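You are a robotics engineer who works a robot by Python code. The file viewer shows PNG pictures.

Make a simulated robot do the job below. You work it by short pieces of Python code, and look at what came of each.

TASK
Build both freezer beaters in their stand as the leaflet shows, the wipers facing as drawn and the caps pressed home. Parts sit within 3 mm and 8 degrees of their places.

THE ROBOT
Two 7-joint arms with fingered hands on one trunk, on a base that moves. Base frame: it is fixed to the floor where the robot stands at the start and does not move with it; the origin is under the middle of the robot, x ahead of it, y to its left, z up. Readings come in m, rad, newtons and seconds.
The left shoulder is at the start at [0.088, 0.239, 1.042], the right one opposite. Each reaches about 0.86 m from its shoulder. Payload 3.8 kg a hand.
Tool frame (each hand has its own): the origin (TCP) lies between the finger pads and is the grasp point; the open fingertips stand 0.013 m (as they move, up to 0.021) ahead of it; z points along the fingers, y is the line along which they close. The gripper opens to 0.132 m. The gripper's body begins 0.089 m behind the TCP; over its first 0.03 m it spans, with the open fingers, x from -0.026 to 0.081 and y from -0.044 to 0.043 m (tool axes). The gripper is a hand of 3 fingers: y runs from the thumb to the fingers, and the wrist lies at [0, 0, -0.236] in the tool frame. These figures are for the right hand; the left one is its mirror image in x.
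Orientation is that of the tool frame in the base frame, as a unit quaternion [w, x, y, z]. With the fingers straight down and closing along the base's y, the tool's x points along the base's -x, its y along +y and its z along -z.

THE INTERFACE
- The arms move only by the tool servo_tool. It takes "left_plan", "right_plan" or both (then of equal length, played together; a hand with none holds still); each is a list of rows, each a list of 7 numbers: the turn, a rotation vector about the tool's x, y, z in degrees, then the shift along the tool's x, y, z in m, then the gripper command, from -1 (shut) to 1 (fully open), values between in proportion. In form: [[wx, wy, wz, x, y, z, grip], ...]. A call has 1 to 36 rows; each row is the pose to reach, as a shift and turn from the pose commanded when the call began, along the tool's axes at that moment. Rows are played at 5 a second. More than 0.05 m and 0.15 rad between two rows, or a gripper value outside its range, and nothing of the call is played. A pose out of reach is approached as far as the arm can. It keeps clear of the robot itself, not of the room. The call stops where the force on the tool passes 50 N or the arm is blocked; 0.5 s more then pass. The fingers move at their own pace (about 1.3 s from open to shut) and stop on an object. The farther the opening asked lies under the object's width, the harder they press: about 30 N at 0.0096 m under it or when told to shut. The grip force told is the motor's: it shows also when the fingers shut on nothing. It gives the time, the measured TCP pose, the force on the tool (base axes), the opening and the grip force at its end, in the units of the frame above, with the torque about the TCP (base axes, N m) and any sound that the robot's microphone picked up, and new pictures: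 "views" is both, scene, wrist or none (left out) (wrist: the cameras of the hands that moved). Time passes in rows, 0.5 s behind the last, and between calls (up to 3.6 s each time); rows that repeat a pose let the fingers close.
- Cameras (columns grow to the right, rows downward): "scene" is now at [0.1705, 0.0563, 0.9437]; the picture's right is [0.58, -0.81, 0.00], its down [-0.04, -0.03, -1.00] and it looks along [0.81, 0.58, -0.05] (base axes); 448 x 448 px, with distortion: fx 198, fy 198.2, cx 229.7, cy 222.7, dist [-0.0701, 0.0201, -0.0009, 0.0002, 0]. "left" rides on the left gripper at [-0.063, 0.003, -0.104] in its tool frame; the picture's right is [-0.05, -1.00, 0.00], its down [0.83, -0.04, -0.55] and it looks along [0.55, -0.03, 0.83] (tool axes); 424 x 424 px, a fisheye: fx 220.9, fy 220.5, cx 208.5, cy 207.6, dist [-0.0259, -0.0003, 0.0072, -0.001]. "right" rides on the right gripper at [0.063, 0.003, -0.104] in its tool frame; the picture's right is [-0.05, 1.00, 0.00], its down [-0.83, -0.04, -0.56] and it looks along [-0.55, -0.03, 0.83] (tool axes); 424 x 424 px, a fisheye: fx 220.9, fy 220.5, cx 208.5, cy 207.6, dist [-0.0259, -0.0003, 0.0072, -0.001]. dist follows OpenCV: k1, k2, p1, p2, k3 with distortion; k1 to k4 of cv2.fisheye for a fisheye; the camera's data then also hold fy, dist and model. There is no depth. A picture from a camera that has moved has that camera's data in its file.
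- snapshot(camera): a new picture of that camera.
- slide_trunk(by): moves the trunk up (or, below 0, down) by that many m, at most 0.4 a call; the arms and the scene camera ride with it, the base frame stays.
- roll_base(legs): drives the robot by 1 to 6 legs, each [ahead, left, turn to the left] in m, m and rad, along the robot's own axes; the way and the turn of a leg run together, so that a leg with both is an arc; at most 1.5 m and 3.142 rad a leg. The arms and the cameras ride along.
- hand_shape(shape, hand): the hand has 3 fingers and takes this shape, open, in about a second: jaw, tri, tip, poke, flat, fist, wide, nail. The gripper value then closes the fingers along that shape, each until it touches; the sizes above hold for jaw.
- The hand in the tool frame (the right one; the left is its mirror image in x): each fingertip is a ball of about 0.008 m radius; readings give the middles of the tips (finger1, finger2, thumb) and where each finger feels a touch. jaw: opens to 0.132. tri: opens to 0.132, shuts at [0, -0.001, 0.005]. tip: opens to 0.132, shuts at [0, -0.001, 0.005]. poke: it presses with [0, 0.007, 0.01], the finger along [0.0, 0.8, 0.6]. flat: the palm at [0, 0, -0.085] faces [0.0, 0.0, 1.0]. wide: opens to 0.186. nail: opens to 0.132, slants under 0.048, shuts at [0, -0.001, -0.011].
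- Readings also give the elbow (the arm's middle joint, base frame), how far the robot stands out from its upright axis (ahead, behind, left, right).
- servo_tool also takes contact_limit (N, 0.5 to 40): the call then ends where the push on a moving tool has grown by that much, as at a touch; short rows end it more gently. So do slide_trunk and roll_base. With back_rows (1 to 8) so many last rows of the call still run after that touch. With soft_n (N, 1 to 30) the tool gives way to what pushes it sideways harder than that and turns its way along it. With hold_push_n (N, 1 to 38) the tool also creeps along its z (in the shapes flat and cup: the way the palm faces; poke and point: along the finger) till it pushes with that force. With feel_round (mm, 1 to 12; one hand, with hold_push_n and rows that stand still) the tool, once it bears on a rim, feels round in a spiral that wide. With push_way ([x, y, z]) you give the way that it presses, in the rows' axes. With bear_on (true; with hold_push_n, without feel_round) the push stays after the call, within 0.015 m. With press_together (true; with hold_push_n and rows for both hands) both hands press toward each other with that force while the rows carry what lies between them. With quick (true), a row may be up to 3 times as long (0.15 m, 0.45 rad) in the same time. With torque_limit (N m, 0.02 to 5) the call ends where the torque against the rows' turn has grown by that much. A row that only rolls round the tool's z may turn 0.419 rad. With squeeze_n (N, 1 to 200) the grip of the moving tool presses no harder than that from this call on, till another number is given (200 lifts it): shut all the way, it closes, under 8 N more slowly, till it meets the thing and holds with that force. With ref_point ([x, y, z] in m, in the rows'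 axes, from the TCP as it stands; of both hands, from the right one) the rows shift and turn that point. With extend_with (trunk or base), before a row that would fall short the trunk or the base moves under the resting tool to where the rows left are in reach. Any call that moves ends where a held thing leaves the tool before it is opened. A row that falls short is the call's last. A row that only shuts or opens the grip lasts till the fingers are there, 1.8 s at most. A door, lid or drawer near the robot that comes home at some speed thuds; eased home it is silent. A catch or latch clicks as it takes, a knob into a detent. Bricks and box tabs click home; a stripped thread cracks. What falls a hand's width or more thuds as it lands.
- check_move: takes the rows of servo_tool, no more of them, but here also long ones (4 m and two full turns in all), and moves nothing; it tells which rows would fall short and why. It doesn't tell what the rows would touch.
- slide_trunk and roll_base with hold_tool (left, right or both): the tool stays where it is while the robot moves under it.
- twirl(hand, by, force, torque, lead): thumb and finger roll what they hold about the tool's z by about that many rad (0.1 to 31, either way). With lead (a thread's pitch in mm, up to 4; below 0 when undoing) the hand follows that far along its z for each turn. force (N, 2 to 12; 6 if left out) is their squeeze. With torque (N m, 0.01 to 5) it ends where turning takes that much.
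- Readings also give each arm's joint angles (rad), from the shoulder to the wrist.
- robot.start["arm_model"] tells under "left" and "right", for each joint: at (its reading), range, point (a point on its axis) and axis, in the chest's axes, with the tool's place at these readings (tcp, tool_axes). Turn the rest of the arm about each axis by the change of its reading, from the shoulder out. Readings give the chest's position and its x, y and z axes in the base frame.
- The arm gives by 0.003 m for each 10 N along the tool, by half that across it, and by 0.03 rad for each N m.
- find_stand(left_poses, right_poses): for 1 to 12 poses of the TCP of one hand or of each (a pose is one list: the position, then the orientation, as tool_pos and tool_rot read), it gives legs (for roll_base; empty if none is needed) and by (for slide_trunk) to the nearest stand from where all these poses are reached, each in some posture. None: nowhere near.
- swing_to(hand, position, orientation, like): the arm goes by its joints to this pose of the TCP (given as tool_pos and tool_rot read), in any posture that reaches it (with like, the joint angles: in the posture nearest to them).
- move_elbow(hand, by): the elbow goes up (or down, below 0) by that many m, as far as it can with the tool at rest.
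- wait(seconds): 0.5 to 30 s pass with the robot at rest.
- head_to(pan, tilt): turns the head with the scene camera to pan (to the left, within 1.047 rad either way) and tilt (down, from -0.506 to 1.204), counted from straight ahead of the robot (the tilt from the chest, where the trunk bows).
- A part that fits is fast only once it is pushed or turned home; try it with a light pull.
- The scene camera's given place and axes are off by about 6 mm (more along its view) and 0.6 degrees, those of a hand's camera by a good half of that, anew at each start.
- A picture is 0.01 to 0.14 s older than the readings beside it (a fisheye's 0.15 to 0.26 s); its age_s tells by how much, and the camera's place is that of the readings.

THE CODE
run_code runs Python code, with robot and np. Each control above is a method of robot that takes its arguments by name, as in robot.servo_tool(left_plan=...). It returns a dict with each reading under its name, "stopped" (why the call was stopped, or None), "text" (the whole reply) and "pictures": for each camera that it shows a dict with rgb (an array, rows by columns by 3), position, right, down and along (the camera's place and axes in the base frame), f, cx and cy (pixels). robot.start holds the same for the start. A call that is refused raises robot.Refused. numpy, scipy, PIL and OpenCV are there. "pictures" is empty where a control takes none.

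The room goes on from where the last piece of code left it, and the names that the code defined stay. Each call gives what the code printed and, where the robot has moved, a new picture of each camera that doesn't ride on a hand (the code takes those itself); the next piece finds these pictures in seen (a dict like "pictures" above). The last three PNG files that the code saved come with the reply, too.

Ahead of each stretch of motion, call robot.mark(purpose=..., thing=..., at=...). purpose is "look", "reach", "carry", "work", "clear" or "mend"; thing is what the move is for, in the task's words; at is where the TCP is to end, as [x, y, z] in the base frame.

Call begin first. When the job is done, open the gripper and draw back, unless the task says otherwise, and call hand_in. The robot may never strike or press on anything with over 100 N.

Request:
begin()

```text
The code runs in /workdir/runs/start0.
time_s: 0.0
left_tool_pos: [0.3011, 0.3209, 1.0528]
left_tool_rot: [0.0, 0.0, 1.0, 0.001]
left_wrist_force: [0.0, 0.2, -0.2]
left_ft_torque: [0.03, 0.02, -0.03]
left_width: 0.1319
left_grip_force: 0.0
left_shape: jaw
left_fingertips: [[-0.0127, 0.0739, 0.0042], [0.0123, 0.0739, 0.0048], [-0.0001, -0.0752, 0.0037]]
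left_joint angles: [1.279, 2.08, -0.063, 2.196, -0.78, 1.845, -0.679]
left_elbow: [0.1105, 0.527, 1.1917]
right_tool_pos: [0.43, 0.0861, 0.9883]
right_tool_rot: [0.001, 0.0, 1.0, 0.0]
right_wrist_force: [-0.6, 0.1, 0.4]
right_ft_torque: [-0.01, 0.01, 0.02]
right_width: 0.1318
right_grip_force: 0.1
right_shape: jaw
right_fingertips: [[0.0115, 0.0741, 0.0046], [-0.0118, 0.0739, 0.0049], [0.0001, -0.0753, 0.0038]]
right_joint angles: [2.155, 0.393, -0.88, 1.504, 1.627, -2.011, 0.04]
right_elbow: [0.4084, -0.184, 1.0969]
trunk travel left (down, up): [-0.35, 0.132]
robot x, y, heading: [0.0006, -0.0012, -0.001]
stands out: [0.487, 0.28, 0.603, 0.303]
chest position: [0.0472, 0.0004, 1.0486]
chest axes: [[0.874, 0.0, -0.4859], [0.0, 1.0, 0.0], [0.4859, 0.0, 0.874]]
head pan, tilt: [0.618, 0.054]
at 0 s; pictures: scene
```

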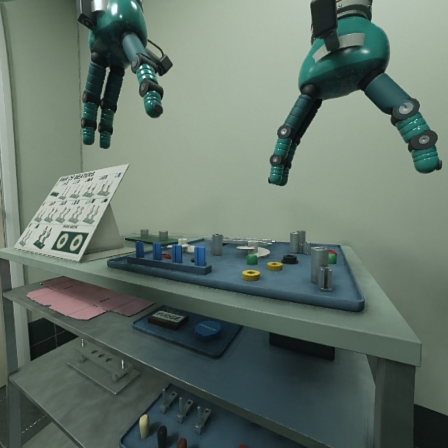

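```python
from PIL import Image
import cv2, json
print(robot.start.keys())
for k,v in robot.start.items():
    if k not in('pictures','text'): print(k,v)
def save(p,name,scale=2):
    im=Image.fromarray(p['rgb']); im=im.resize((im.width*scale,im.height*scale),Image.LANCZOS); im.save(name)
P0={}
for c in ['scene','left','right']:
    r=robot.snapshot(camera=c)
    p=r['pictures'][c]; P0[c]=p
    print({k:v for k,v in p.items() if k!='rgb'})
    save(p,f'{c}0.png')
```

```text
dict_keys(['stopped', 'text', 'time_s', 'left_tool_pos', 'left_tool_rot', 'left_wrist_force', 'left_ft_torque', 'left_width', 'left_grip_force', 'left_shape', 'left_fingertips', 'left_joint angles', 'left_elbow', 'right_tool_pos', 'right_tool_rot', 'right_wrist_force', 'right_ft_torque', 'right_width', 'right_grip_force', 'right_shape', 'right_fingertips', 'right_joint angles', 'right_elbow', 'trunk travel left (down, up)', 'robot x, y, heading', 'stands out', 'chest position', 'chest axes', 'head pan, tilt', 'pictures', 'arm_model'])
stopped None
time_s 0.0
left_tool_pos [0.3011, 0.3209, 1.0528]
left_tool_rot [0.0, 0.0, 1.0, 0.001]
left_wrist_force [0.0, 0.2, -0.2]
left_ft_torque [0.03, 0.02, -0.03]
left_width 0.1319
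left_grip_force 0.0
left_shape jaw
left_fingertips [[-0.0127, 0.0739, 0.0042], [0.0123, 0.0739, 0.0048], [-0.0001, -0.0752, 0.0037]]
left_joint angles [1.279, 2.08, -0.063, 2.196, -0.78, 1.845, -0.679]
left_elbow [0.1105, 0.527, 1.1917]
right_tool_pos [0.43, 0.0861, 0.9883]
right_tool_rot [0.001, 0.0, 1.0, 0.0]
right_wrist_force [-0.6, 0.1, 0.4]
right_ft_torque [-0.01, 0.01, 0.02]
right_width 0.1318
right_grip_force 0.1
right_shape jaw
right_fingertips [[0.0115, 0.0741, 0.0046], [-0.0118, 0.0739, 0.0049], [0.0001, -0.0753, 0.0038]]
right_joint angles [2.155, 0.393, -0.88, 1.504, 1.627, -2.011, 0.04]
right_elbow [0.4084, -0.184, 1.0969]
trunk travel left (down, up) [-0.35, 0.132]
robot x, y, heading [0.0006, -0.0012, -0.001]
stands out [0.487, 0.28, 0.603, 0.303]
chest position [0.0472, 0.0004, 1.0486]
chest axes [[0.874, 0.0, -0.4859], [0.0, 1.0, 0.0], [0.4859, 0.0, 0.874]]
head pan, tilt [0.618, 0.054]
arm_model {'left': {'at': [1.28002, 2.08026, -0.06336, 2.1951, -0.78016, 1.84446, -0.67806], 'range': [[-1.15192, 2.96706], [-0.40143, 2.56563], [-2.56563, 2.56563], [0.03491, 2.51327], [-2.86234, 2.86234], [-2.00713, 2.00713], [-3.00197, 3.00197]], 'point': [[0.02, 0.1739, 0.0], [0.0395, 0.2386, 0.0139], [0.0203, 0.3273, 0.0474], [-0.0145, 0.5264, 0.1521], [0.0245, 0.4723, 0.2263], [0.1048, 0.3204, 0.3332], [0.1316, 0.3205, 0.2851]], 'axis': [[0.0, -0.9553, -0.2955], [0.2868, -0.2831, 0.9152], [0.1992, -0.9168, -0.346], [0.917, 0.2989, -0.2641], [-0.3968, 0.7507, -0.5282], [0.6802, 0.6269, 0.3799], [-0.4861, -0.0021, 0.8739]], 'slides': [False, False, False, False, False, False, False], 'tcp': [0.2197, 0.3209, 0.1266], 'tool_axes': [[-0.8739, 0.0006, -0.4861], [-0.0005, 1.0, 0.0021], [0.4861, 0.0021, -0.8739]]}, 'right': {'at': [2.15566, 0.3927, -0.87947, 1.50412, 1.62752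, -2.0101, 0.03927], 'range': [[-1.15192, 2.96706], [-0.40143, 2.56563], [-2.56563, 2.56563], [0.03491, 2.51327], [-2.86234, 2.86234], [-2.00713, 2.00713], [-3.00197, 3.00197]], 'point': [[0.02, -0.1739, 0.0], [0.037, -0.2336, 0.0302], [0.1173, -0.2264, 0.0837], [0.296, -0.183, 0.2178], [0.2986, -0.0965, 0.2673], [0.2507, 0.0866, 0.3391], [0.2774, 0.0866, 0.291]], 'axis': [[0.0, -0.9553, 0.2955], [0.5521, -0.2464, -0.7965], [0.8302, 0.074, 0.5525], [-0.4746, -0.4262, 0.7701], [-0.2366, 0.9045, 0.3548], [0.8734, 0.038, 0.4856], [0.4859, -0.0002, -0.874]], 'slides': [False, False, False, False, False, False, False], 'tcp': [0.3655, 0.0865, 0.1325], 'tool_axes': [[-0.874, 0.0014, -0.4859], [0.0013, 1.0, 0.0005], [0.4859, -0.0002, -0.874]]}}
{'position': array([0.1705, 0.0563, 0.9437]), 'right': array([ 0.5796, -0.8149,  0.    ]), 'down': array([-0.0447, -0.0318, -0.9985]), 'along': array([ 0.8137,  0.5787, -0.0549]), 'f': 198.0, 'cx': 229.7, 'cy': 222.7, 'fy': 198.2, 'dist': array([-0.0701,  0.0201, -0.0009,  0.0002,  0.    ]), 'model': 'radial', 'age_s': 0.018}
{'position': array([0.3626, 0.3243, 1.1543]), 'right': array([ 0.053 , -0.9986, -0.0015]), 'down': array([-0.8304, -0.0449,  0.5553]), 'along': array([-0.5547, -0.0282, -0.8316]), 'f': 220.9, 'cx': 208.5, 'cy': 207.6, 'fy': 220.5, 'dist': array([-0.0259, -0.0003,  0.0072, -0.001 ]), 'model': 'fisheye', 'age_s': 0.179}
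{'position': array([0.3679, 0.0894, 1.0928]), 'right': array([ 5.310e-02,  9.986e-01, -2.000e-04]), 'down': array([ 0.8306, -0.044 ,  0.5551]), 'along': array([ 0.5543, -0.0297, -0.8318]), 'f': 220.9, 'cx': 208.5, 'cy': 207.6, 'fy': 220.5, 'dist': array([-0.0259, -0.0003,  0.0072, -0.001 ]), 'model': 'fisheye', 'age_s': 0.17}
at 0 s; pictures: scene0.png, left0.png, right0.png
```

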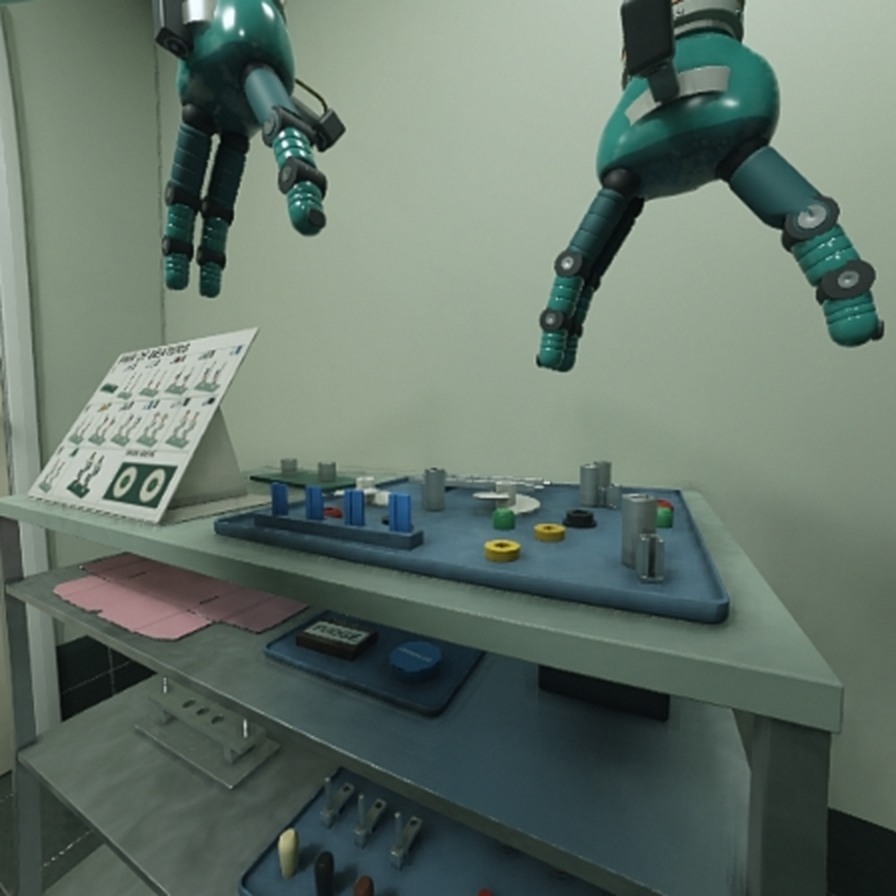

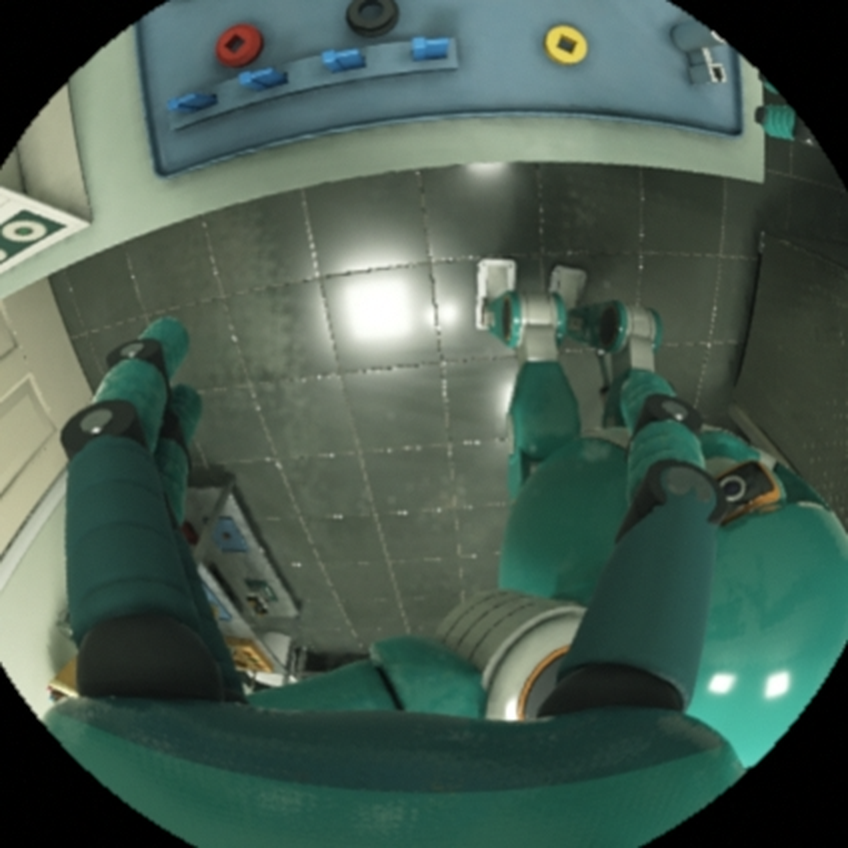

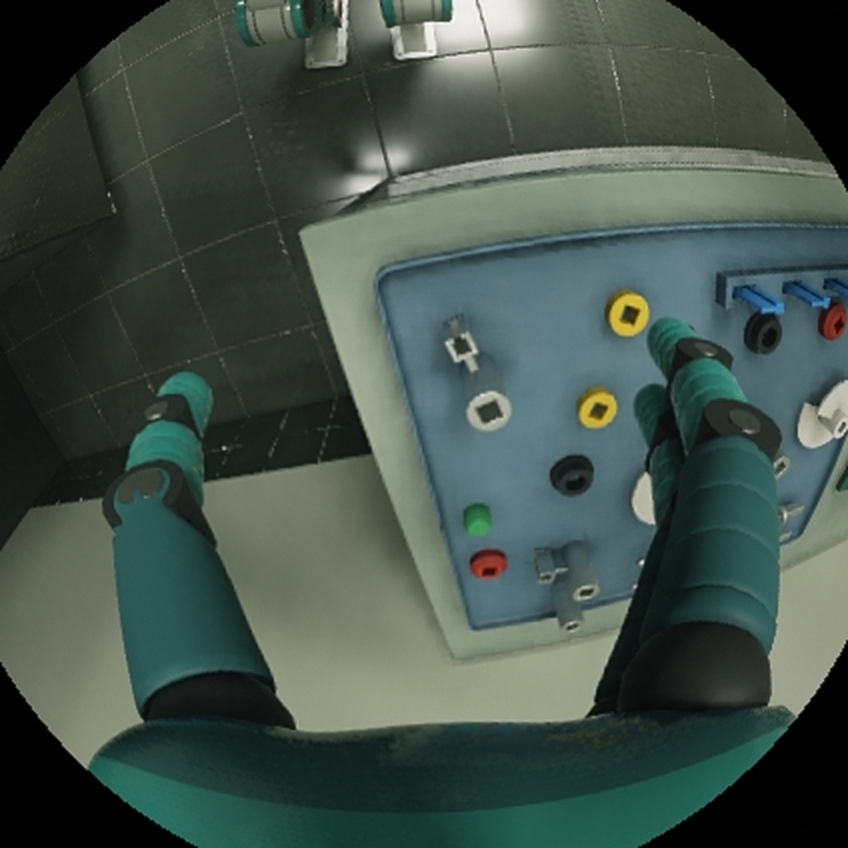

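```python
from scipy.spatial.transform import Rotation as Rot
def camR(p): 
    R=np.array([p['right'],p['down'],p['along']]).T
    u,s,vt=np.linalg.svd(R); return u@vt
def Kmat(p): return np.array([[p['f'],0,p['cx']],[0,p.get('fy',p['f']),p['cy']],[0,0,1.]])
def ray(p,uv):
    uv=np.array(uv,float).reshape(-1,1,2)
    if p['model']=='fisheye':
        x=(uv[:,0,0]-p['cx'])/p['f']; y=(uv[:,0,1]-p['cy'])/p['fy']
        td=np.hypot(x,y); t=td.copy(); k=p['dist']
        for i in range(20):
            t=td/(1+k[0]*t**2+k[1]*t**4+k[2]*t**6+k[3]*t**8)
        s=np.sin(t)/np.maximum(td,1e-9)
        d=np.stack([x*s,y*s,np.cos(t)],1)
    else:
        n=cv2.undistortPointsIter(uv,Kmat(p),np.array(p['dist']),None,None,(3,100,1e-10))[:,0]
        d=np.c_[n,np.ones(len(n))]; d/=np.linalg.norm(d,axis=1)[:,None]
    return (d@camR(p).T).squeeze()
def proj(p,X):
    X=np.array(X,float); sh=X.shape[:-1]; X=X.reshape(-1,3)
    c=(X-p['position'])@camR(p)
    k=p['dist']
    if p['model']=='fisheye':
        r=np.hypot(c[:,0],c[:,1]); t=np.arctan2(r,c[:,2])
        td=t*(1+k[0]*t**2+k[1]*t**4+k[2]*t**6+k[3]*t**8)
        u=p['cx']+p['f']*td*c[:,0]/np.maximum(r,1e-12); v=p['cy']+p['fy']*td*c[:,1]/np.maximum(r,1e-12)
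    else:
        x=c[:,0]/c[:,2]; y=c[:,1]/c[:,2]; r2=x*x+y*y
        f=1+k[0]*r2+k[1]*r2**2+k[4]*r2**3
        u=p['cx']+p['f']*(x*f+2*k[2]*x*y+k[3]*(r2+2*x*x)); v=p['cy']+p['fy']*(y*f+k[2]*(r2+2*y*y)+2*k[3]*x*y)
    return np.stack([u,v],1).reshape(sh+(2,))
def onz(p,uv,z):
    d=ray(p,uv); t=(z-p['position'][2])/d[...,2]
    return p['position']+d*np.asarray(t)[...,None]
def tri(obs):
    A=np.zeros((3,3));b=np.zeros(3)
    for p,uv in obs:
        d=ray(p,uv); M=np.eye(3)-np.outer(d,d); A+=M; b+=M@p['position']
    X=np.linalg.solve(A,b)
    return X,[np.round(proj(p,X)-np.array(uv),1) for p,uv in obs]
from PIL import ImageDraw
def crop(p,box,name,scale=6,grid=10,pts=None):
    x0,y0,x1,y1=box
    im=Image.fromarray(p['rgb']).crop(box).resize(((x1-x0)*scale,(y1-y0)*scale),Image.BICUBIC)
    d=ImageDraw.Draw(im)
    if grid:
        for x in range(-(-x0//grid)*grid,x1,grid):
            X=(x-x0+.5)*scale; d.line([X,0,X,6],fill=(255,0,0)); d.text((X+2,6),str(x),fill=(255,0,0))
        for y in range(-(-y0//grid)*grid,y1,grid):
            Y=(y-y0+.5)*scale; d.line([0,Y,6,Y],fill=(255,0,0)); d.text((8,Y-5),str(y),fill=(255,0,0))
    if pts is not None:
        for u,v in np.array(pts).reshape(-1,2):
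            X=(u-x0+.5)*scale;Y=(v-y0+.5)*scale; d.ellipse([X-1.5,Y-1.5,X+1.5,Y+1.5],fill=(255,0,255))
    im.save(name)
crop(P0['scene'],(5,155,145,270),'a.png',8)
crop(P0['scene'],(100,215,370,315),'b.png',5)
print(tri([(P0['scene'],(251,273)),(P0['left'],(283,22)),(P0['right'],(314,156.5))]))
print(tri([(P0['scene'],(274.5,264.5)),(P0['right'],(298.5,204.5))]))
print(tri([(P0['scene'],(319,248.5)),(P0['right'],(244,205.5))]))
```

```text
(array([0.46630371, 0.22450925, 0.83610155]), [array([-1.6,  0.6]), array([1.5, 0.1]), array([-0.2,  1.1])])
(array([0.53888069, 0.2099287 , 0.83885881]), [array([-0.8, -0.2]), array([-1. ,  0.2])])
(array([0.50568772, 0.12078192, 0.885291  ]), [array([-1. , -0.1]), array([-1.3,  0.2])])
at 0 s; pictures: a.png, b.png
```

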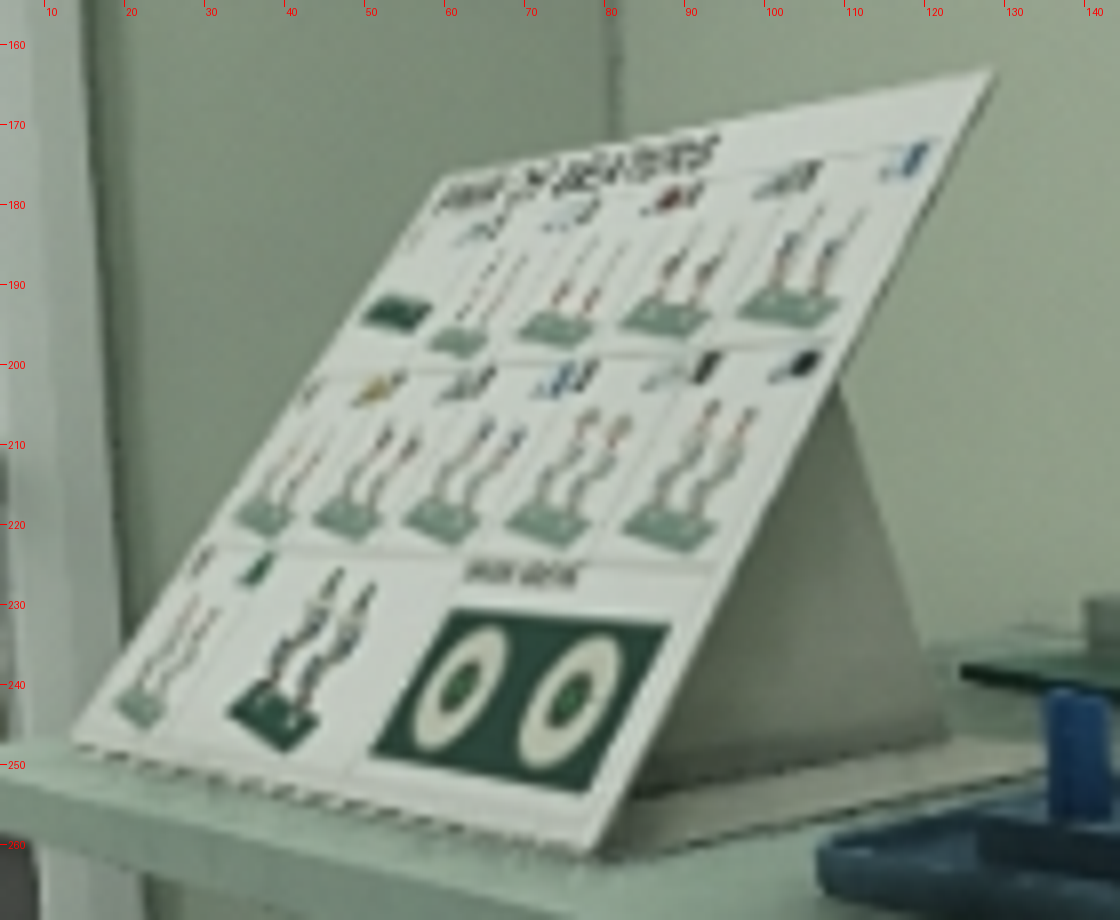

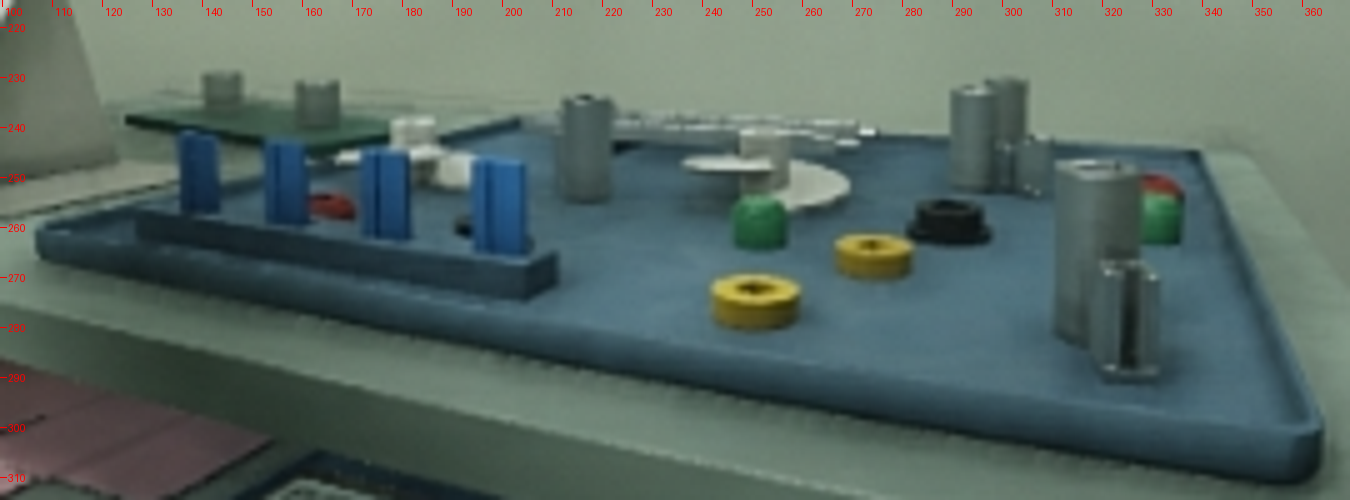

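```python
S=P0['scene']
for n,uv,z in [('leaf bl',(13.5,247),.82),('leaf br',(78.5,261),.82),('tray fl',(107,265),.82),('tray fr',(360,311),.82),('tray br',(340,245),.835),('tray bl',(203,238),.835),('table fr',(421,344),.82),('stand corner',(125,239),.83),('stand corner',(160,245),.83),('sock1',(144,236),.83),('sock2',(163,240),.83)]:
    print(n,onz(S,uv,z).round(3))
print(tri([(S,(421,344)),(P0['right'],(150,115.5)),(P0['left'],(382,91))]))
print(tri([(S,(78.5,261)),(P0['left'],(44,112))]))
print(tri([(S,(107,260)),(P0['left'],(79,87))]))
print(tri([(S,(363,301)),(P0['left'],(371,66)),(P0['right'],(188,136))]))
print(tri([(S,(340,245)),(P0['right'],(235,315))]))
crop(P0['left'],(40,0,400,110),'a.png',4)
crop(P0['right'],(200,110,424,330),'b.png',5)
```

```text
leaf bl [0.26  1.066 0.82 ]
leaf br [0.337 0.645 0.82 ]
tray fl [0.366 0.548 0.82 ]
tray fr [0.454 0.058 0.82 ]
tray br [0.898 0.127 0.835]
tray bl [0.773 0.621 0.835]
table fr [0.412 0.007 0.82 ]
stand corner [0.578 0.888 0.83 ]
stand corner [0.577 0.64  0.83 ]
sock1 [0.685 0.92  0.83 ]
sock2 [0.658 0.735 0.83 ]
(array([0.40870636, 0.01153047, 0.81972589]), [array([-5.3,  0.6]), array([-1.7,  1.1]), array([0.8, 0.7])])
(array([0.33065538, 0.61807881, 0.8249482 ]), [array([0.8, 0.2]), array([-0.3,  0.9])])
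(array([0.36127146, 0.52721857, 0.83552291]), [array([1.4, 0.2]), array([-0.7,  1.6])])
(array([0.43975965, 0.05964858, 0.8361367 ]), [array([-4.4,  1.7]), array([1.5, 2.2]), array([-1.1,  3.6])])
(array([0.83783825, 0.1238179 , 0.84390427]), [array([-0.8, -0. ]), array([-1. ,  0.1])])
at 0 s; pictures: a.png, b.png
```

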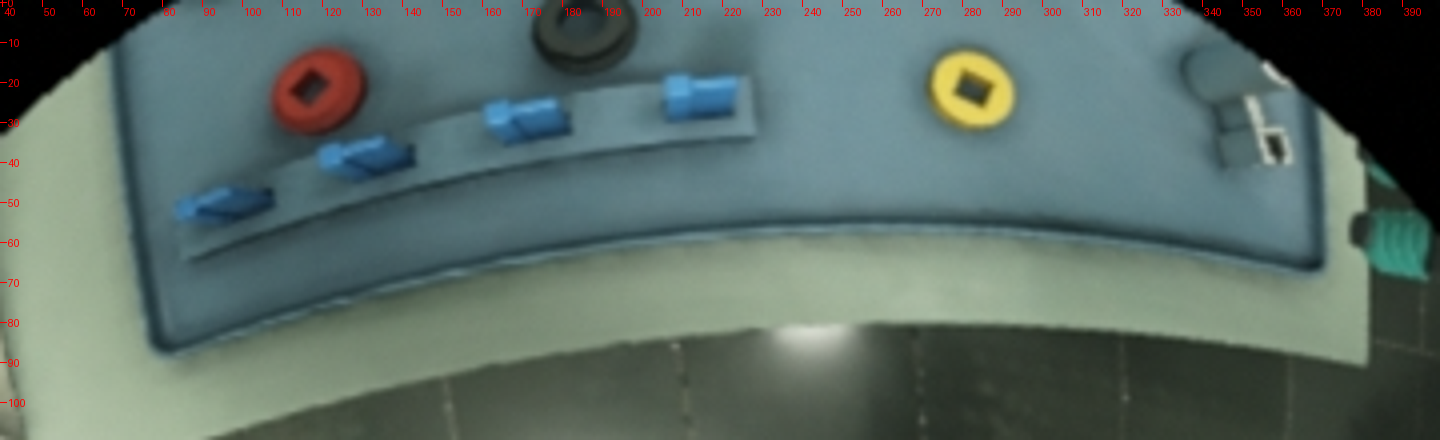

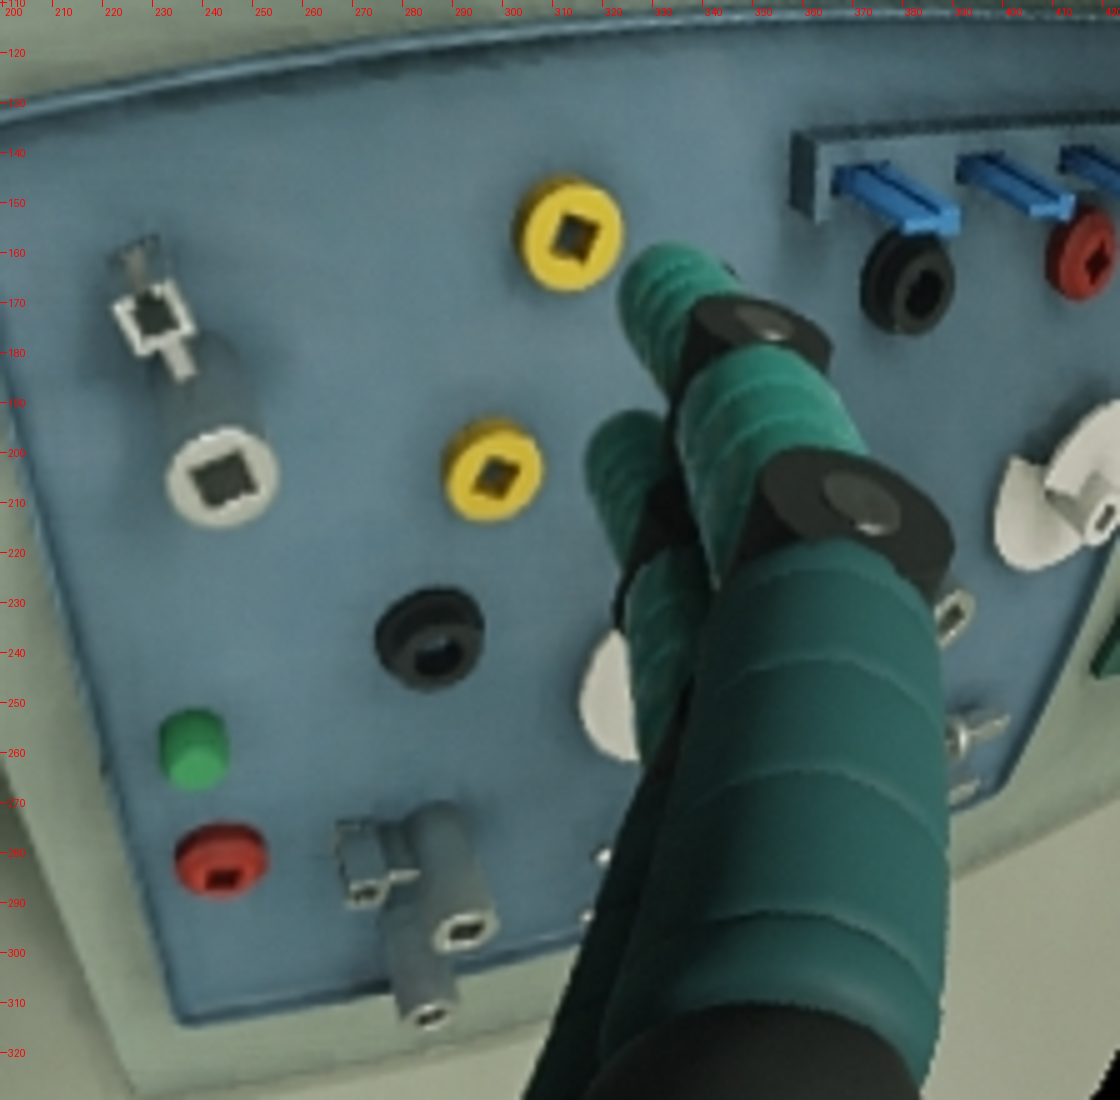

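```python
L=P0['left'];Rr=P0['right']
E=onz(L,[(150,93),(210,83),(270,80),(320,83),(380,91),(90,110),(2,149)],.82); print(E.round(3))
print(np.degrees(np.arctan(np.polyfit(E[:,1],E[:,0],1)[0])),np.polyfit(E[:,1],E[:,0],1))
print('feet',onz(L,[(248,130),(284,134)],.02).round(3),onz(Rr,[(163,33),(208,28)],.02).round(3))
# leaflet plane guess
th=np.radians(9.5); U=np.array([np.cos(th),np.sin(th),0]); V=np.array([-np.sin(th),np.cos(th),0])
br=np.array([0.3307,0.618,0.825])
for uv in [(128.5,163.5),(109,202),(123,246)]:
    d=ray(S,uv); t=((br-S['position'])@V)/(d@V); print((S['position']+t*d).round(3))
print(robot.find_stand(left_poses=[[0.62,0.7,1.05,0,0,1,0],[0.78,0.4,0.85,0,0,1,0],[0.45,0.45,0.85,0,0,1,0]],right_poses=[[0.62,0.7,1.05,0,0,1,0],[0.78,0.2,0.85,0,0,1,0],[0.48,0.12,0.85,0,0,1,0]])['text'])
```

```text
[[0.34  0.411 0.82 ]
 [0.356 0.322 0.82 ]
 [0.371 0.234 0.82 ]
 [0.384 0.151 0.82 ]
 [0.408 0.019 0.82 ]
 [0.321 0.517 0.82 ]
 [0.273 0.784 0.82 ]]
-9.976725675495109 [-0.17590817  0.41169434]
feet [[ 0.106  0.105  0.02 ]
 [ 0.108 -0.097  0.02 ]] [[ 0.11  -0.106  0.02 ]
 [ 0.107  0.101  0.02 ]]
[0.473 0.642 1.088]
[0.411 0.631 0.971]
[0.449 0.638 0.844]
legs: None
by: None
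at 0 s; pictures: scene
```

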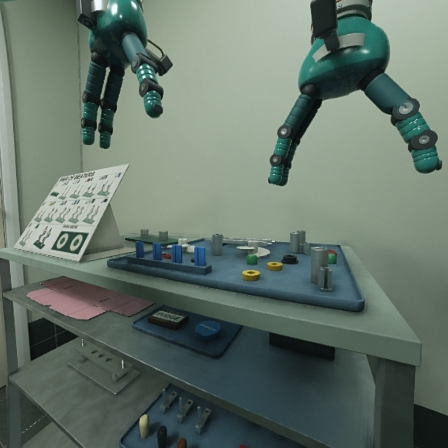

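```python
robot.mark(purpose="look",thing="leaflet, stand and tray of parts",at=[0.29,0.82,1.18])
r=robot.slide_trunk(by=0.125)
print(r['text'])
```

```text
time_s: 2.1
left_tool_pos: [0.3007, 0.3209, 1.1766]
left_tool_rot: [-0.001, 0.002, 1.0, 0.0]
left_wrist_force: [-0.3, 1.0, -0.9]
left_ft_torque: [0.0, -0.02, -0.04]
left_width: 0.1319
left_grip_force: 0.0
left_shape: jaw
left_fingertips: [[-0.0127, 0.0739, 0.0042], [0.0123, 0.0739, 0.0048], [-0.0001, -0.0752, 0.0037]]
left_joint angles: [0.25, 2.306, 0.319, 2.018, -0.75, 1.553, -0.965]
left_elbow: [0.0456, 0.4744, 1.3959]
right_tool_pos: [0.4311, 0.0869, 1.1101]
right_tool_rot: [0.0, -0.001, 1.0, -0.001]
right_wrist_force: [0.8, 0.2, -0.6]
right_ft_torque: [-0.02, 0.02, 0.02]
right_width: 0.1318
right_grip_force: 0.0
right_shape: jaw
right_fingertips: [[0.0115, 0.0741, 0.0046], [-0.0118, 0.0739, 0.0049], [0.0001, -0.0753, 0.0038]]
right_joint angles: [1.82, 0.264, -0.845, 1.272, 1.503, -1.998, -0.19]
right_elbow: [0.3488, -0.1736, 1.2259]
trunk travel left (down, up): [-0.475, 0.007]
robot x, y, heading: [0.0008, -0.0012, -0.001]
stands out: [0.475, 0.28, 0.555, 0.308]
chest position: [-0.0076, -0.0, 1.1775]
chest axes: [[0.986, -0.0002, -0.1669], [0.0001, 1.0, -0.0004], [0.1669, 0.0004, 0.986]]
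head pan, tilt: [0.618, 0.056]
at 2 s; pictures: scene
```

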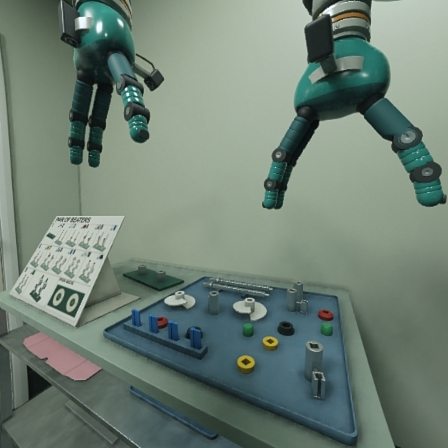

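```python
S1=seen['scene']; print({k:v for k,v in S1.items() if k!='rgb'})
P1={'scene':S1}
for c in ['left','right']:
    P1[c]=robot.snapshot(camera=c)['pictures'][c]
crop(S1,(0,205,200,335),'a.png',6)
crop(S1,(100,260,360,448),'b.png',5)
save(P1['right'],'c.png')
```

```text
{'position': array([0.1884, 0.0567, 1.0986]), 'right': array([ 5.794e-01, -8.150e-01, -3.000e-04]), 'down': array([-0.0459, -0.0323, -0.9984]), 'along': array([ 0.8137,  0.5785, -0.0561]), 'f': 198.0, 'cx': 229.7, 'cy': 222.7, 'fy': 198.2, 'dist': array([-0.0701,  0.0201, -0.0009,  0.0002,  0.    ]), 'model': 'radial', 'age_s': 0.027}
at 2 s; pictures: a.png, b.png, c.png
```

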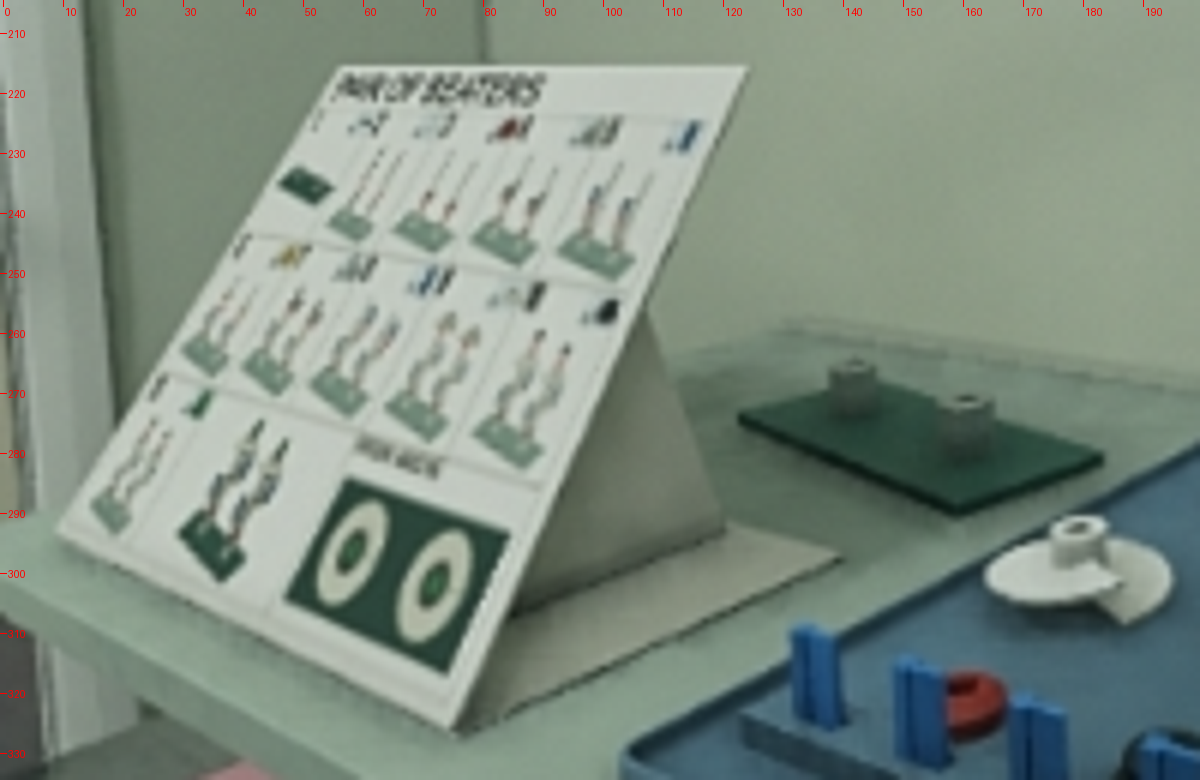

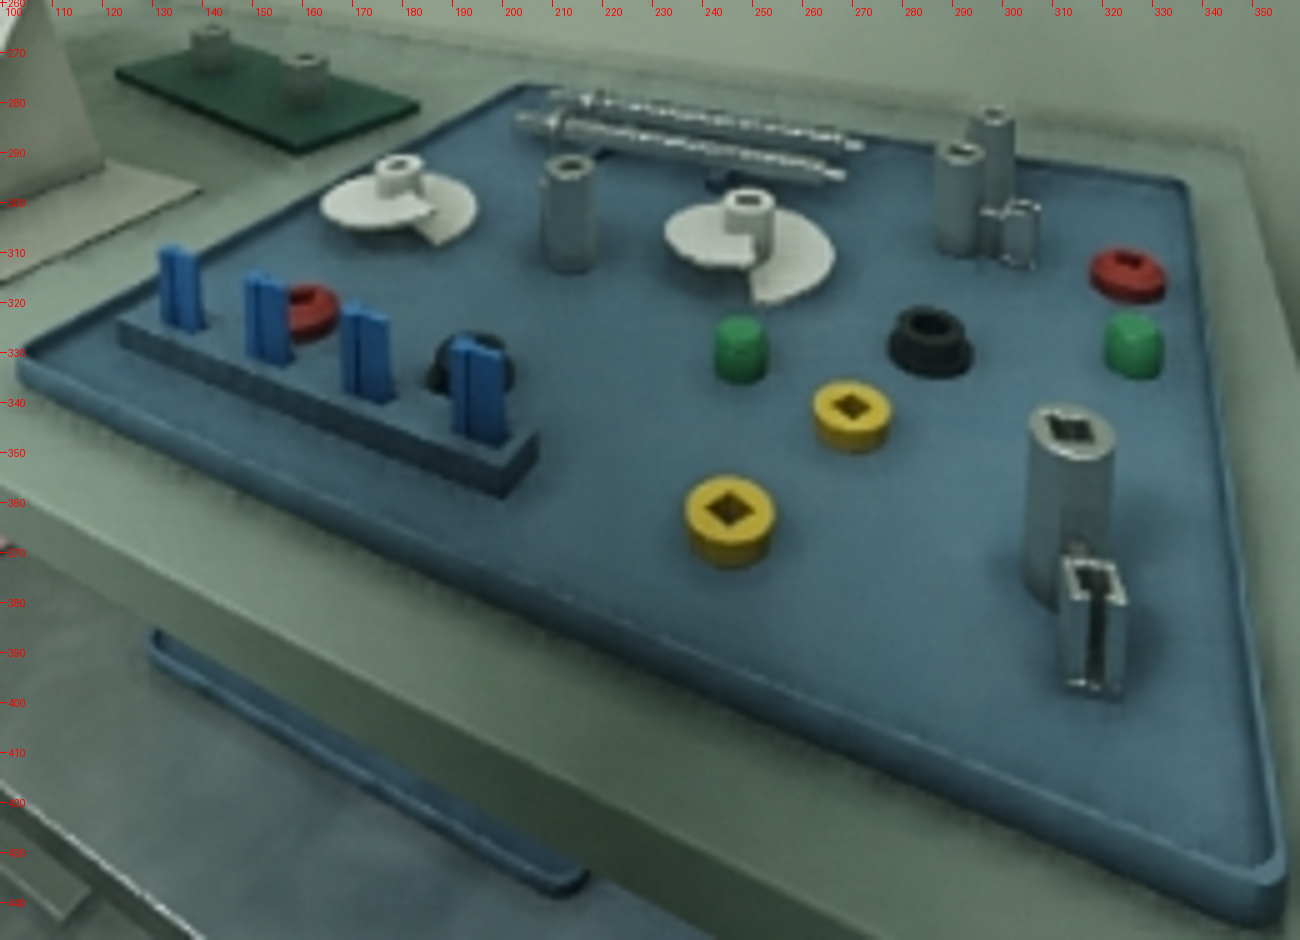

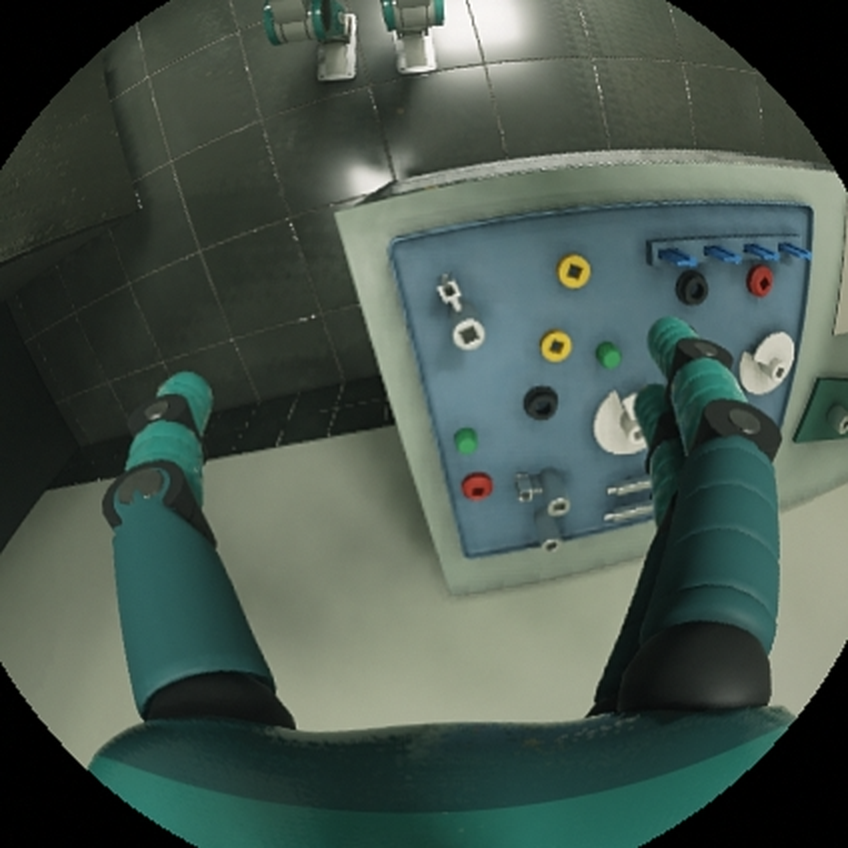

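```python
def T2(X): 
    X=np.asarray(X); return np.stack([X@U,X@V,X[...,2]],-1)
th=np.radians(10); U=np.array([np.cos(th),np.sin(th),0]); V=np.array([-np.sin(th),np.cos(th),0])
for n,a,b in [('TL',(59.3,176),(55.5,215)),('TR',(128.5,163),(124,215)),('BL',(13.3,246.5),(8.5,292.5)),('BR',(78.5,261),(75,326)),('sock1',(144,229),(141.3,265)),('sock2',(163,231),(160.3,271)),('standFL',(124.5,238),(122.5,273.3)),('shaft near L',(220,240),(202,283)),('shaft near R',(272,243),(268,294)),('shaft far R',(275,241),(272,288))]:
    X,e=tri([(S,a),(S1,b)]); print(n,X.round(3),T2(X).round(3),e)
for n,uv,z in [('st',(158.5,288),.828),('st',(183,280),.828),('st',(122.5,273.3),.828),('leafbase',(139.5,297),.822),('aug1',(179,292),.855),('aug2',(249,299),.855),('trayBL',(203,276),.836),('trayBR',(337,295),.836)]:
    print(n,T2(onz(S1,uv,z)).round(3))
AM=robot.start['arm_model']
def fk(hand,q,full=False):
    m=AM[hand]; R=np.eye(3); t=np.zeros(3); pts=[];ax=[]
    for i in range(7):
        a=np.array(m['axis'][i]); a=a/np.linalg.norm(a); p=np.array(m['point'][i])
        pts.append(R@p+t); ax.append(R@a)
        Ri=Rot.from_rotvec(a*(q[i]-m['at'][i])).as_matrix()
        t=t+R@(p-Ri@p); R=R@Ri
    P=R@np.array(m['tcp'])+t; A=R@np.array(m['tool_axes']).T
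    return (P,A,np.array(pts),np.array(ax)) if full else (P,A)
for h in ['left','right']:
    P,A=fk(h,r[h+'_joint angles']); C=np.array(r['chest axes']).T
    print(C@P+r['chest position'],r[h+'_tool_pos'],(C@A).round(2))
    P,A,pts,ax=fk(h,r[h+'_joint angles'],True); print((pts@C.T+r['chest position']).round(3))
```

```text
TL [0.397 1.047 1.087] [0.573 0.962 1.087] [array([0.2, 0. ]), array([-0.2, -0. ])]
TR [0.473 0.641 1.089] [0.577 0.549 1.089] [array([0.2, 0. ]), array([-0.2, -0. ])]
BL [0.256 1.022 0.827] [0.429 0.962 0.827] [array([-0.2,  0. ]), array([ 0.2, -0. ])]
BR [0.327 0.609 0.827] [0.428 0.543 0.827] [array([ 0.4, -0. ]), array([-0.4,  0.1])]
sock1 [0.641 0.844 0.87 ] [0.778 0.72  0.87 ] [array([-0., -0.]), array([0., 0.])]
sock2 [0.64  0.708 0.87 ] [0.753 0.586 0.87 ] [array([0.1, 0. ]), array([-0.1, -0. ])]
standFL [0.594 0.924 0.83 ] [0.746 0.807 0.83 ] [array([0.3, 0. ]), array([-0.3,  0. ])]
shaft near L [0.646 0.461 0.864] [0.716 0.342 0.864] [array([-7.4, -3.1]), array([7.4, 3. ])]
shaft near R [0.729 0.297 0.849] [0.77  0.166 0.849] [array([-0.4, -0. ]), array([0.4, 0.1])]
shaft far R [0.784 0.309 0.848] [0.826 0.168 0.848] [array([-0., -0.]), array([0., 0.])]
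st [0.699 0.543 0.828]
st [0.806 0.519 0.828]
st [0.75  0.81  0.828]
leafbase [0.624 0.552 0.822]
aug1 [0.654 0.412 0.855]
aug2 [0.701 0.204 0.855]
trayBL [0.863 0.461 0.836]
trayBR [ 0.878 -0.028  0.836]
[0.30228103 0.32061252 1.17762787] [0.3007, 0.3209, 1.1766] [[-1.  0. -0.]
 [ 0.  1. -0.]
 [ 0. -0. -1.]]
[[0.012 0.174 1.174]
 [0.017 0.243 1.174]
 [0.018 0.315 1.238]
 [0.046 0.475 1.398]
 [0.136 0.437 1.417]
 [0.302 0.321 1.414]
 [0.302 0.321 1.359]]
[0.43252248 0.08669415 1.11097436] [0.4311, 0.0869, 1.1101] [[-1.  0. -0.]
 [ 0.  1. -0.]
 [ 0. -0. -1.]]
[[ 0.012 -0.174  1.174]
 [ 0.036 -0.235  1.195]
 [ 0.132 -0.225  1.201]
 [ 0.352 -0.174  1.226]
 [ 0.398 -0.094  1.264]
 [ 0.433  0.087  1.347]
 [ 0.433  0.087  1.292]]
at 2 s; pictures: none, as the robot has not moved
```

```python
from scipy.spatial.transform import Slerp
np.set_printoptions(suppress=True,linewidth=160)
def q2R(q): return Rot.from_quat([q[1],q[2],q[3],q[0]]).as_matrix()
def R2q(R): 
    x,y,z,w=Rot.from_matrix(R).as_quat(); return [w,x,y,z]
RT=np.array([U,V,[0,0,1]]).T   # table -> base
def B(x): return np.asarray(x,float)@RT.T
last=r
def meas(h,rr=None):
    rr=rr or last
    return np.array(rr[h+'_tool_pos']),q2R(rr[h+'_tool_rot'])
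CMD={h:meas(h) for h in('left','right')}
GRIP={'left':1.0,'right':1.0}
def resync(h=None):
    for k in ([h] if h else ['left','right']): CMD[k]=meas(k)
def path(p0,R0,wps,g0,vmax=0.04,wmax=0.12,nmin=2,smooth=0.03):
    # wps: list of (p,R,g); smooth eased path
    ps=[np.array(p0)]+[np.array(w[0],float) for w in wps]; Rs=[R0]+[w[1] for w in wps]; gs=[g0]+[w[2] for w in wps]
    c=[0]
    for i in range(1,len(ps)):
        c.append(c[-1]+max(np.linalg.norm(ps[i]-ps[i-1])/vmax,Rot.from_matrix(Rs[i-1].T@Rs[i]).magnitude()/wmax,1e-3))
    c=np.array(c); n=max(nmin,int(np.ceil(c[-1]+1.5))) if c[-1]>1 else max(nmin,1)
    t=np.arange(1,n+1); w=np.minimum(np.minimum(t,n+1-t)/2.5,1.0); s=np.cumsum(w)/w.sum()*c[-1]; s=np.minimum(s,c[-1])
    sl=Slerp(c,Rot.from_matrix(Rs))
    P=np.array([np.interp(s,c,np.array(ps)[:,k]) for k in range(3)]).T
    return [(P[i],sl(s[i]).as_matrix(),float(np.interp(s[i],c,gs))) for i in range(n)]
def torows(h,poses):
    p0,R0=CMD[h]
    return [list(map(float,np.r_[np.degrees(Rot.from_matrix(R0.T@R).as_rotvec()),R0.T@(p-p0),np.clip(g,-1,1)])) for p,R,g in poses]
def brief(rr,h):
    p,R=meas(h,rr)
    print(f"t={rr['time_s']} {h} T{T2(p).round(4)} cmd-meas(mm){(T2(CMD[h][0]-p)*1e3).round(1)} rot{np.degrees(Rot.from_matrix(CMD[h][1]@R.T).as_rotvec()@RT).round(1)} F{T2(rr[h+'_wrist_force']).round(1)} w={rr[h+'_width']} gf={rr[h+'_grip_force']} stop={rr['stopped']}")
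    for l in rr['text'].split('\n'):
        k=l.split(':')[0]
        if not(k.startswith('left_') or k.startswith('right_') or k in('time_s','trunk travel left (down, up)','robot x, y, heading','stands out','chest position','chest axes','head pan, tilt')) or 'touch' in k: print('   ',l)
def play(h,poses,**kw):
    global last
    rows=torows(h,poses)
    rr=robot.servo_tool(**{h+'_plan':rows},**kw); last=rr
    GRIP[h]=poses[-1][2]
    if rr['stopped'] or 'hold_push_n' in kw or 'soft_n' in kw: CMD[h]=meas(h,rr)
    else: CMD[h]=(np.array(poses[-1][0]),poses[-1][1])
    brief(rr,h); return rr
def move(h,wps,vmax=0.04,wmax=0.12,nmin=2,hold=0,**kw):
    poses=path(*CMD[h],wps,GRIP[h],vmax,wmax,nmin); poses+= [poses[-1]]*hold
    while len(poses)>36:
        rr=play(h,poses[:36],**{k:v for k,v in kw.items() if k!='views'}); poses=poses[36:]
        if rr['stopped']: return rr
    return play(h,poses,**kw)
PICS=[]
def snap(c):
    rr=robot.snapshot(camera=c); p=rr['pictures'][c]; p['cam']=c; p['state']={k:v for k,v in last.items() if k not in('pictures','text')}; p['id']=len(PICS); PICS.append(p); return p
robot.mark(purpose="look",thing="leaflet, stand and tray of parts",at=[0.40,-0.15,1.13])
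move('right',[([0.40,-0.15,1.13],CMD['right'][1],1.0)])
print(last['text'])
```

```text
t=4.2 right T[ 0.365  -0.2171  1.1298] cmd-meas(mm)[ 2.8 -0.1  0.2] rot[ 0.   0.1 -0. ] F[-0.1 -0.3 -0.4] w=0.1318 gf=0.1 stop=None
    right joints allow a turn about the tool's z of: [3.491, -2.618]
time_s: 4.2
left_tool_pos: [0.3, 0.3201, 1.1769]
left_tool_rot: [0.001, 0.001, 1.0, -0.001]
left_wrist_force: [-0.4, -0.2, 0.3]
left_ft_torque: [0.01, 0.03, 0.01]
left_width: 0.1319
left_grip_force: 0.0
left_shape: jaw
left_fingertips: [[-0.0127, 0.0739, 0.0042], [0.0123, 0.0739, 0.0048], [-0.0001, -0.0752, 0.0037]]
left_joint angles: [0.213, 2.307, 0.333, 2.016, -0.754, 1.543, -0.967]
left_elbow: [0.0437, 0.4755, 1.3987]
right_tool_pos: [0.3972, -0.1504, 1.1298]
right_tool_rot: [0.001, -0.001, 1.0, -0.001]
right_wrist_force: [0.0, -0.3, -0.4]
right_ft_torque: [-0.03, 0.01, -0.01]
right_width: 0.1318
right_grip_force: 0.1
right_shape: jaw
right_fingertips: [[0.0115, 0.0741, 0.0046], [-0.0118, 0.0739, 0.0049], [0.0001, -0.0753, 0.0038]]
right_joint angles: [1.812, 1.094, -1.086, 1.883, 1.934, -1.791, -0.316]
right_elbow: [0.2814, -0.4153, 1.2906]
right joints allow a turn about the tool's z of: [3.491, -2.618]
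trunk travel left (down, up): [-0.475, 0.007]
robot x, y, heading: [0.0006, -0.0012, -0.001]
stands out: [0.444, 0.28, 0.555, 0.481]
chest position: [-0.0124, 0.0004, 1.1783]
chest axes: [[0.9884, 0.0, -0.1517], [0.0, 1.0, -0.0001], [0.1517, 0.0001, 0.9884]]
head pan, tilt: [0.618, 0.054]
at 4 s; pictures: scene
```

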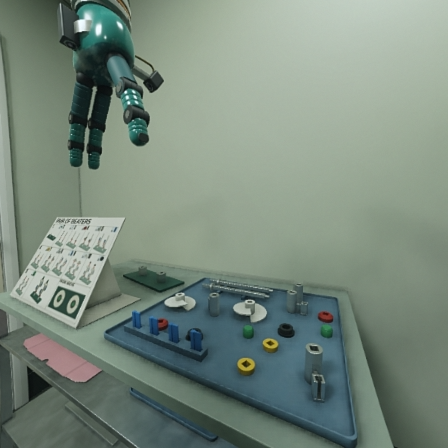

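```python
P2=snap('scene')
def leg_to(u,v,hd=np.radians(10)):
    x,y,a=last['robot x, y, heading']; t=B([u,v,0])[:2]-[x,y]
    d=np.array([[np.cos(a),np.sin(a)],[-np.sin(a),np.cos(a)]])@t; w=hd-a
    if abs(w)>1e-4:
        M=np.array([[np.sin(w),-(1-np.cos(w))],[1-np.cos(w),np.sin(w)]])/w; d=np.linalg.solve(M,d)
    return [float(d[0]),float(d[1]),float(w)]
lg=leg_to(0.12,0.50); print(lg)
robot.mark(purpose="look",thing="leaflet, stand and tray of parts",at=list(B([0.42,0.82,1.177])))
last=robot.roll_base(legs=[lg]); resync(); print(last['text'])
last=robot.head_to(pan=0.70,tilt=0.55)
P3=snap('scene'); print({k:v for k,v in P3.items() if k not in('rgb','state')})
save(P3,'a.png',3)
P3r=snap('right'); save(P3r,'b.png',3)
P3l=snap('left'); save(P3l,'c.png',2)
```

```text
[0.07531410408466233, 0.510496573768502, 0.17553292519943295]
time_s: 9.5
left_tool_pos: [0.279, 0.8786, 1.1767]
left_tool_rot: [0.002, -0.08, 0.997, -0.002]
left_wrist_force: [0.6, -0.6, -0.3]
left_ft_torque: [-0.02, 0.0, 0.01]
left_width: 0.1319
left_grip_force: 0.0
left_shape: jaw
left_fingertips: [[-0.0127, 0.0739, 0.0042], [0.0123, 0.0739, 0.0048], [-0.0001, -0.0752, 0.0037]]
left_joint angles: [0.213, 2.307, 0.333, 2.016, -0.754, 1.543, -0.967]
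left_elbow: [-0.0005, 0.9901, 1.3992]
right_tool_pos: [0.4515, 0.4293, 1.1291]
right_tool_rot: [0.001, -0.08, 0.997, -0.001]
right_wrist_force: [1.2, 0.2, 0.1]
right_ft_torque: [0.0, 0.0, -0.02]
right_width: 0.1318
right_grip_force: 0.2
right_shape: jaw
right_fingertips: [[0.0115, 0.0741, 0.0046], [-0.0118, 0.0739, 0.0049], [0.0001, -0.0753, 0.0038]]
right_joint angles: [1.813, 1.094, -1.086, 1.883, 1.934, -1.791, -0.316]
right_elbow: [0.3808, 0.1481, 1.2898]
trunk travel left (down, up): [-0.475, 0.006]
robot x, y, heading: [0.0334, 0.5124, 0.164]
stands out: [0.444, 0.28, 0.555, 0.481]
chest position: [0.0223, 0.5111, 1.1792]
chest axes: [[0.9755, 0.1591, -0.1517], [-0.161, 0.987, -0.0002], [0.1497, 0.0246, 0.9884]]
head pan, tilt: [0.618, 0.054]
{'position': array([0.2024, 0.6032, 1.0545]), 'right': array([ 0.7599, -0.6501,  0.    ]), 'down': array([-0.3402, -0.3976, -0.8521]), 'along': array([ 0.554 ,  0.6475, -0.5233]), 'f': 198.0, 'cx': 229.7, 'cy': 222.7, 'fy': 198.2, 'dist': array([-0.0701,  0.0201, -0.0009,  0.0002,  0.    ]), 'model': 'radial', 'age_s': 0.032, 'cam': 'scene', 'id': 1}
at 11 s; pictures: scene, a.png, b.png, c.png
```

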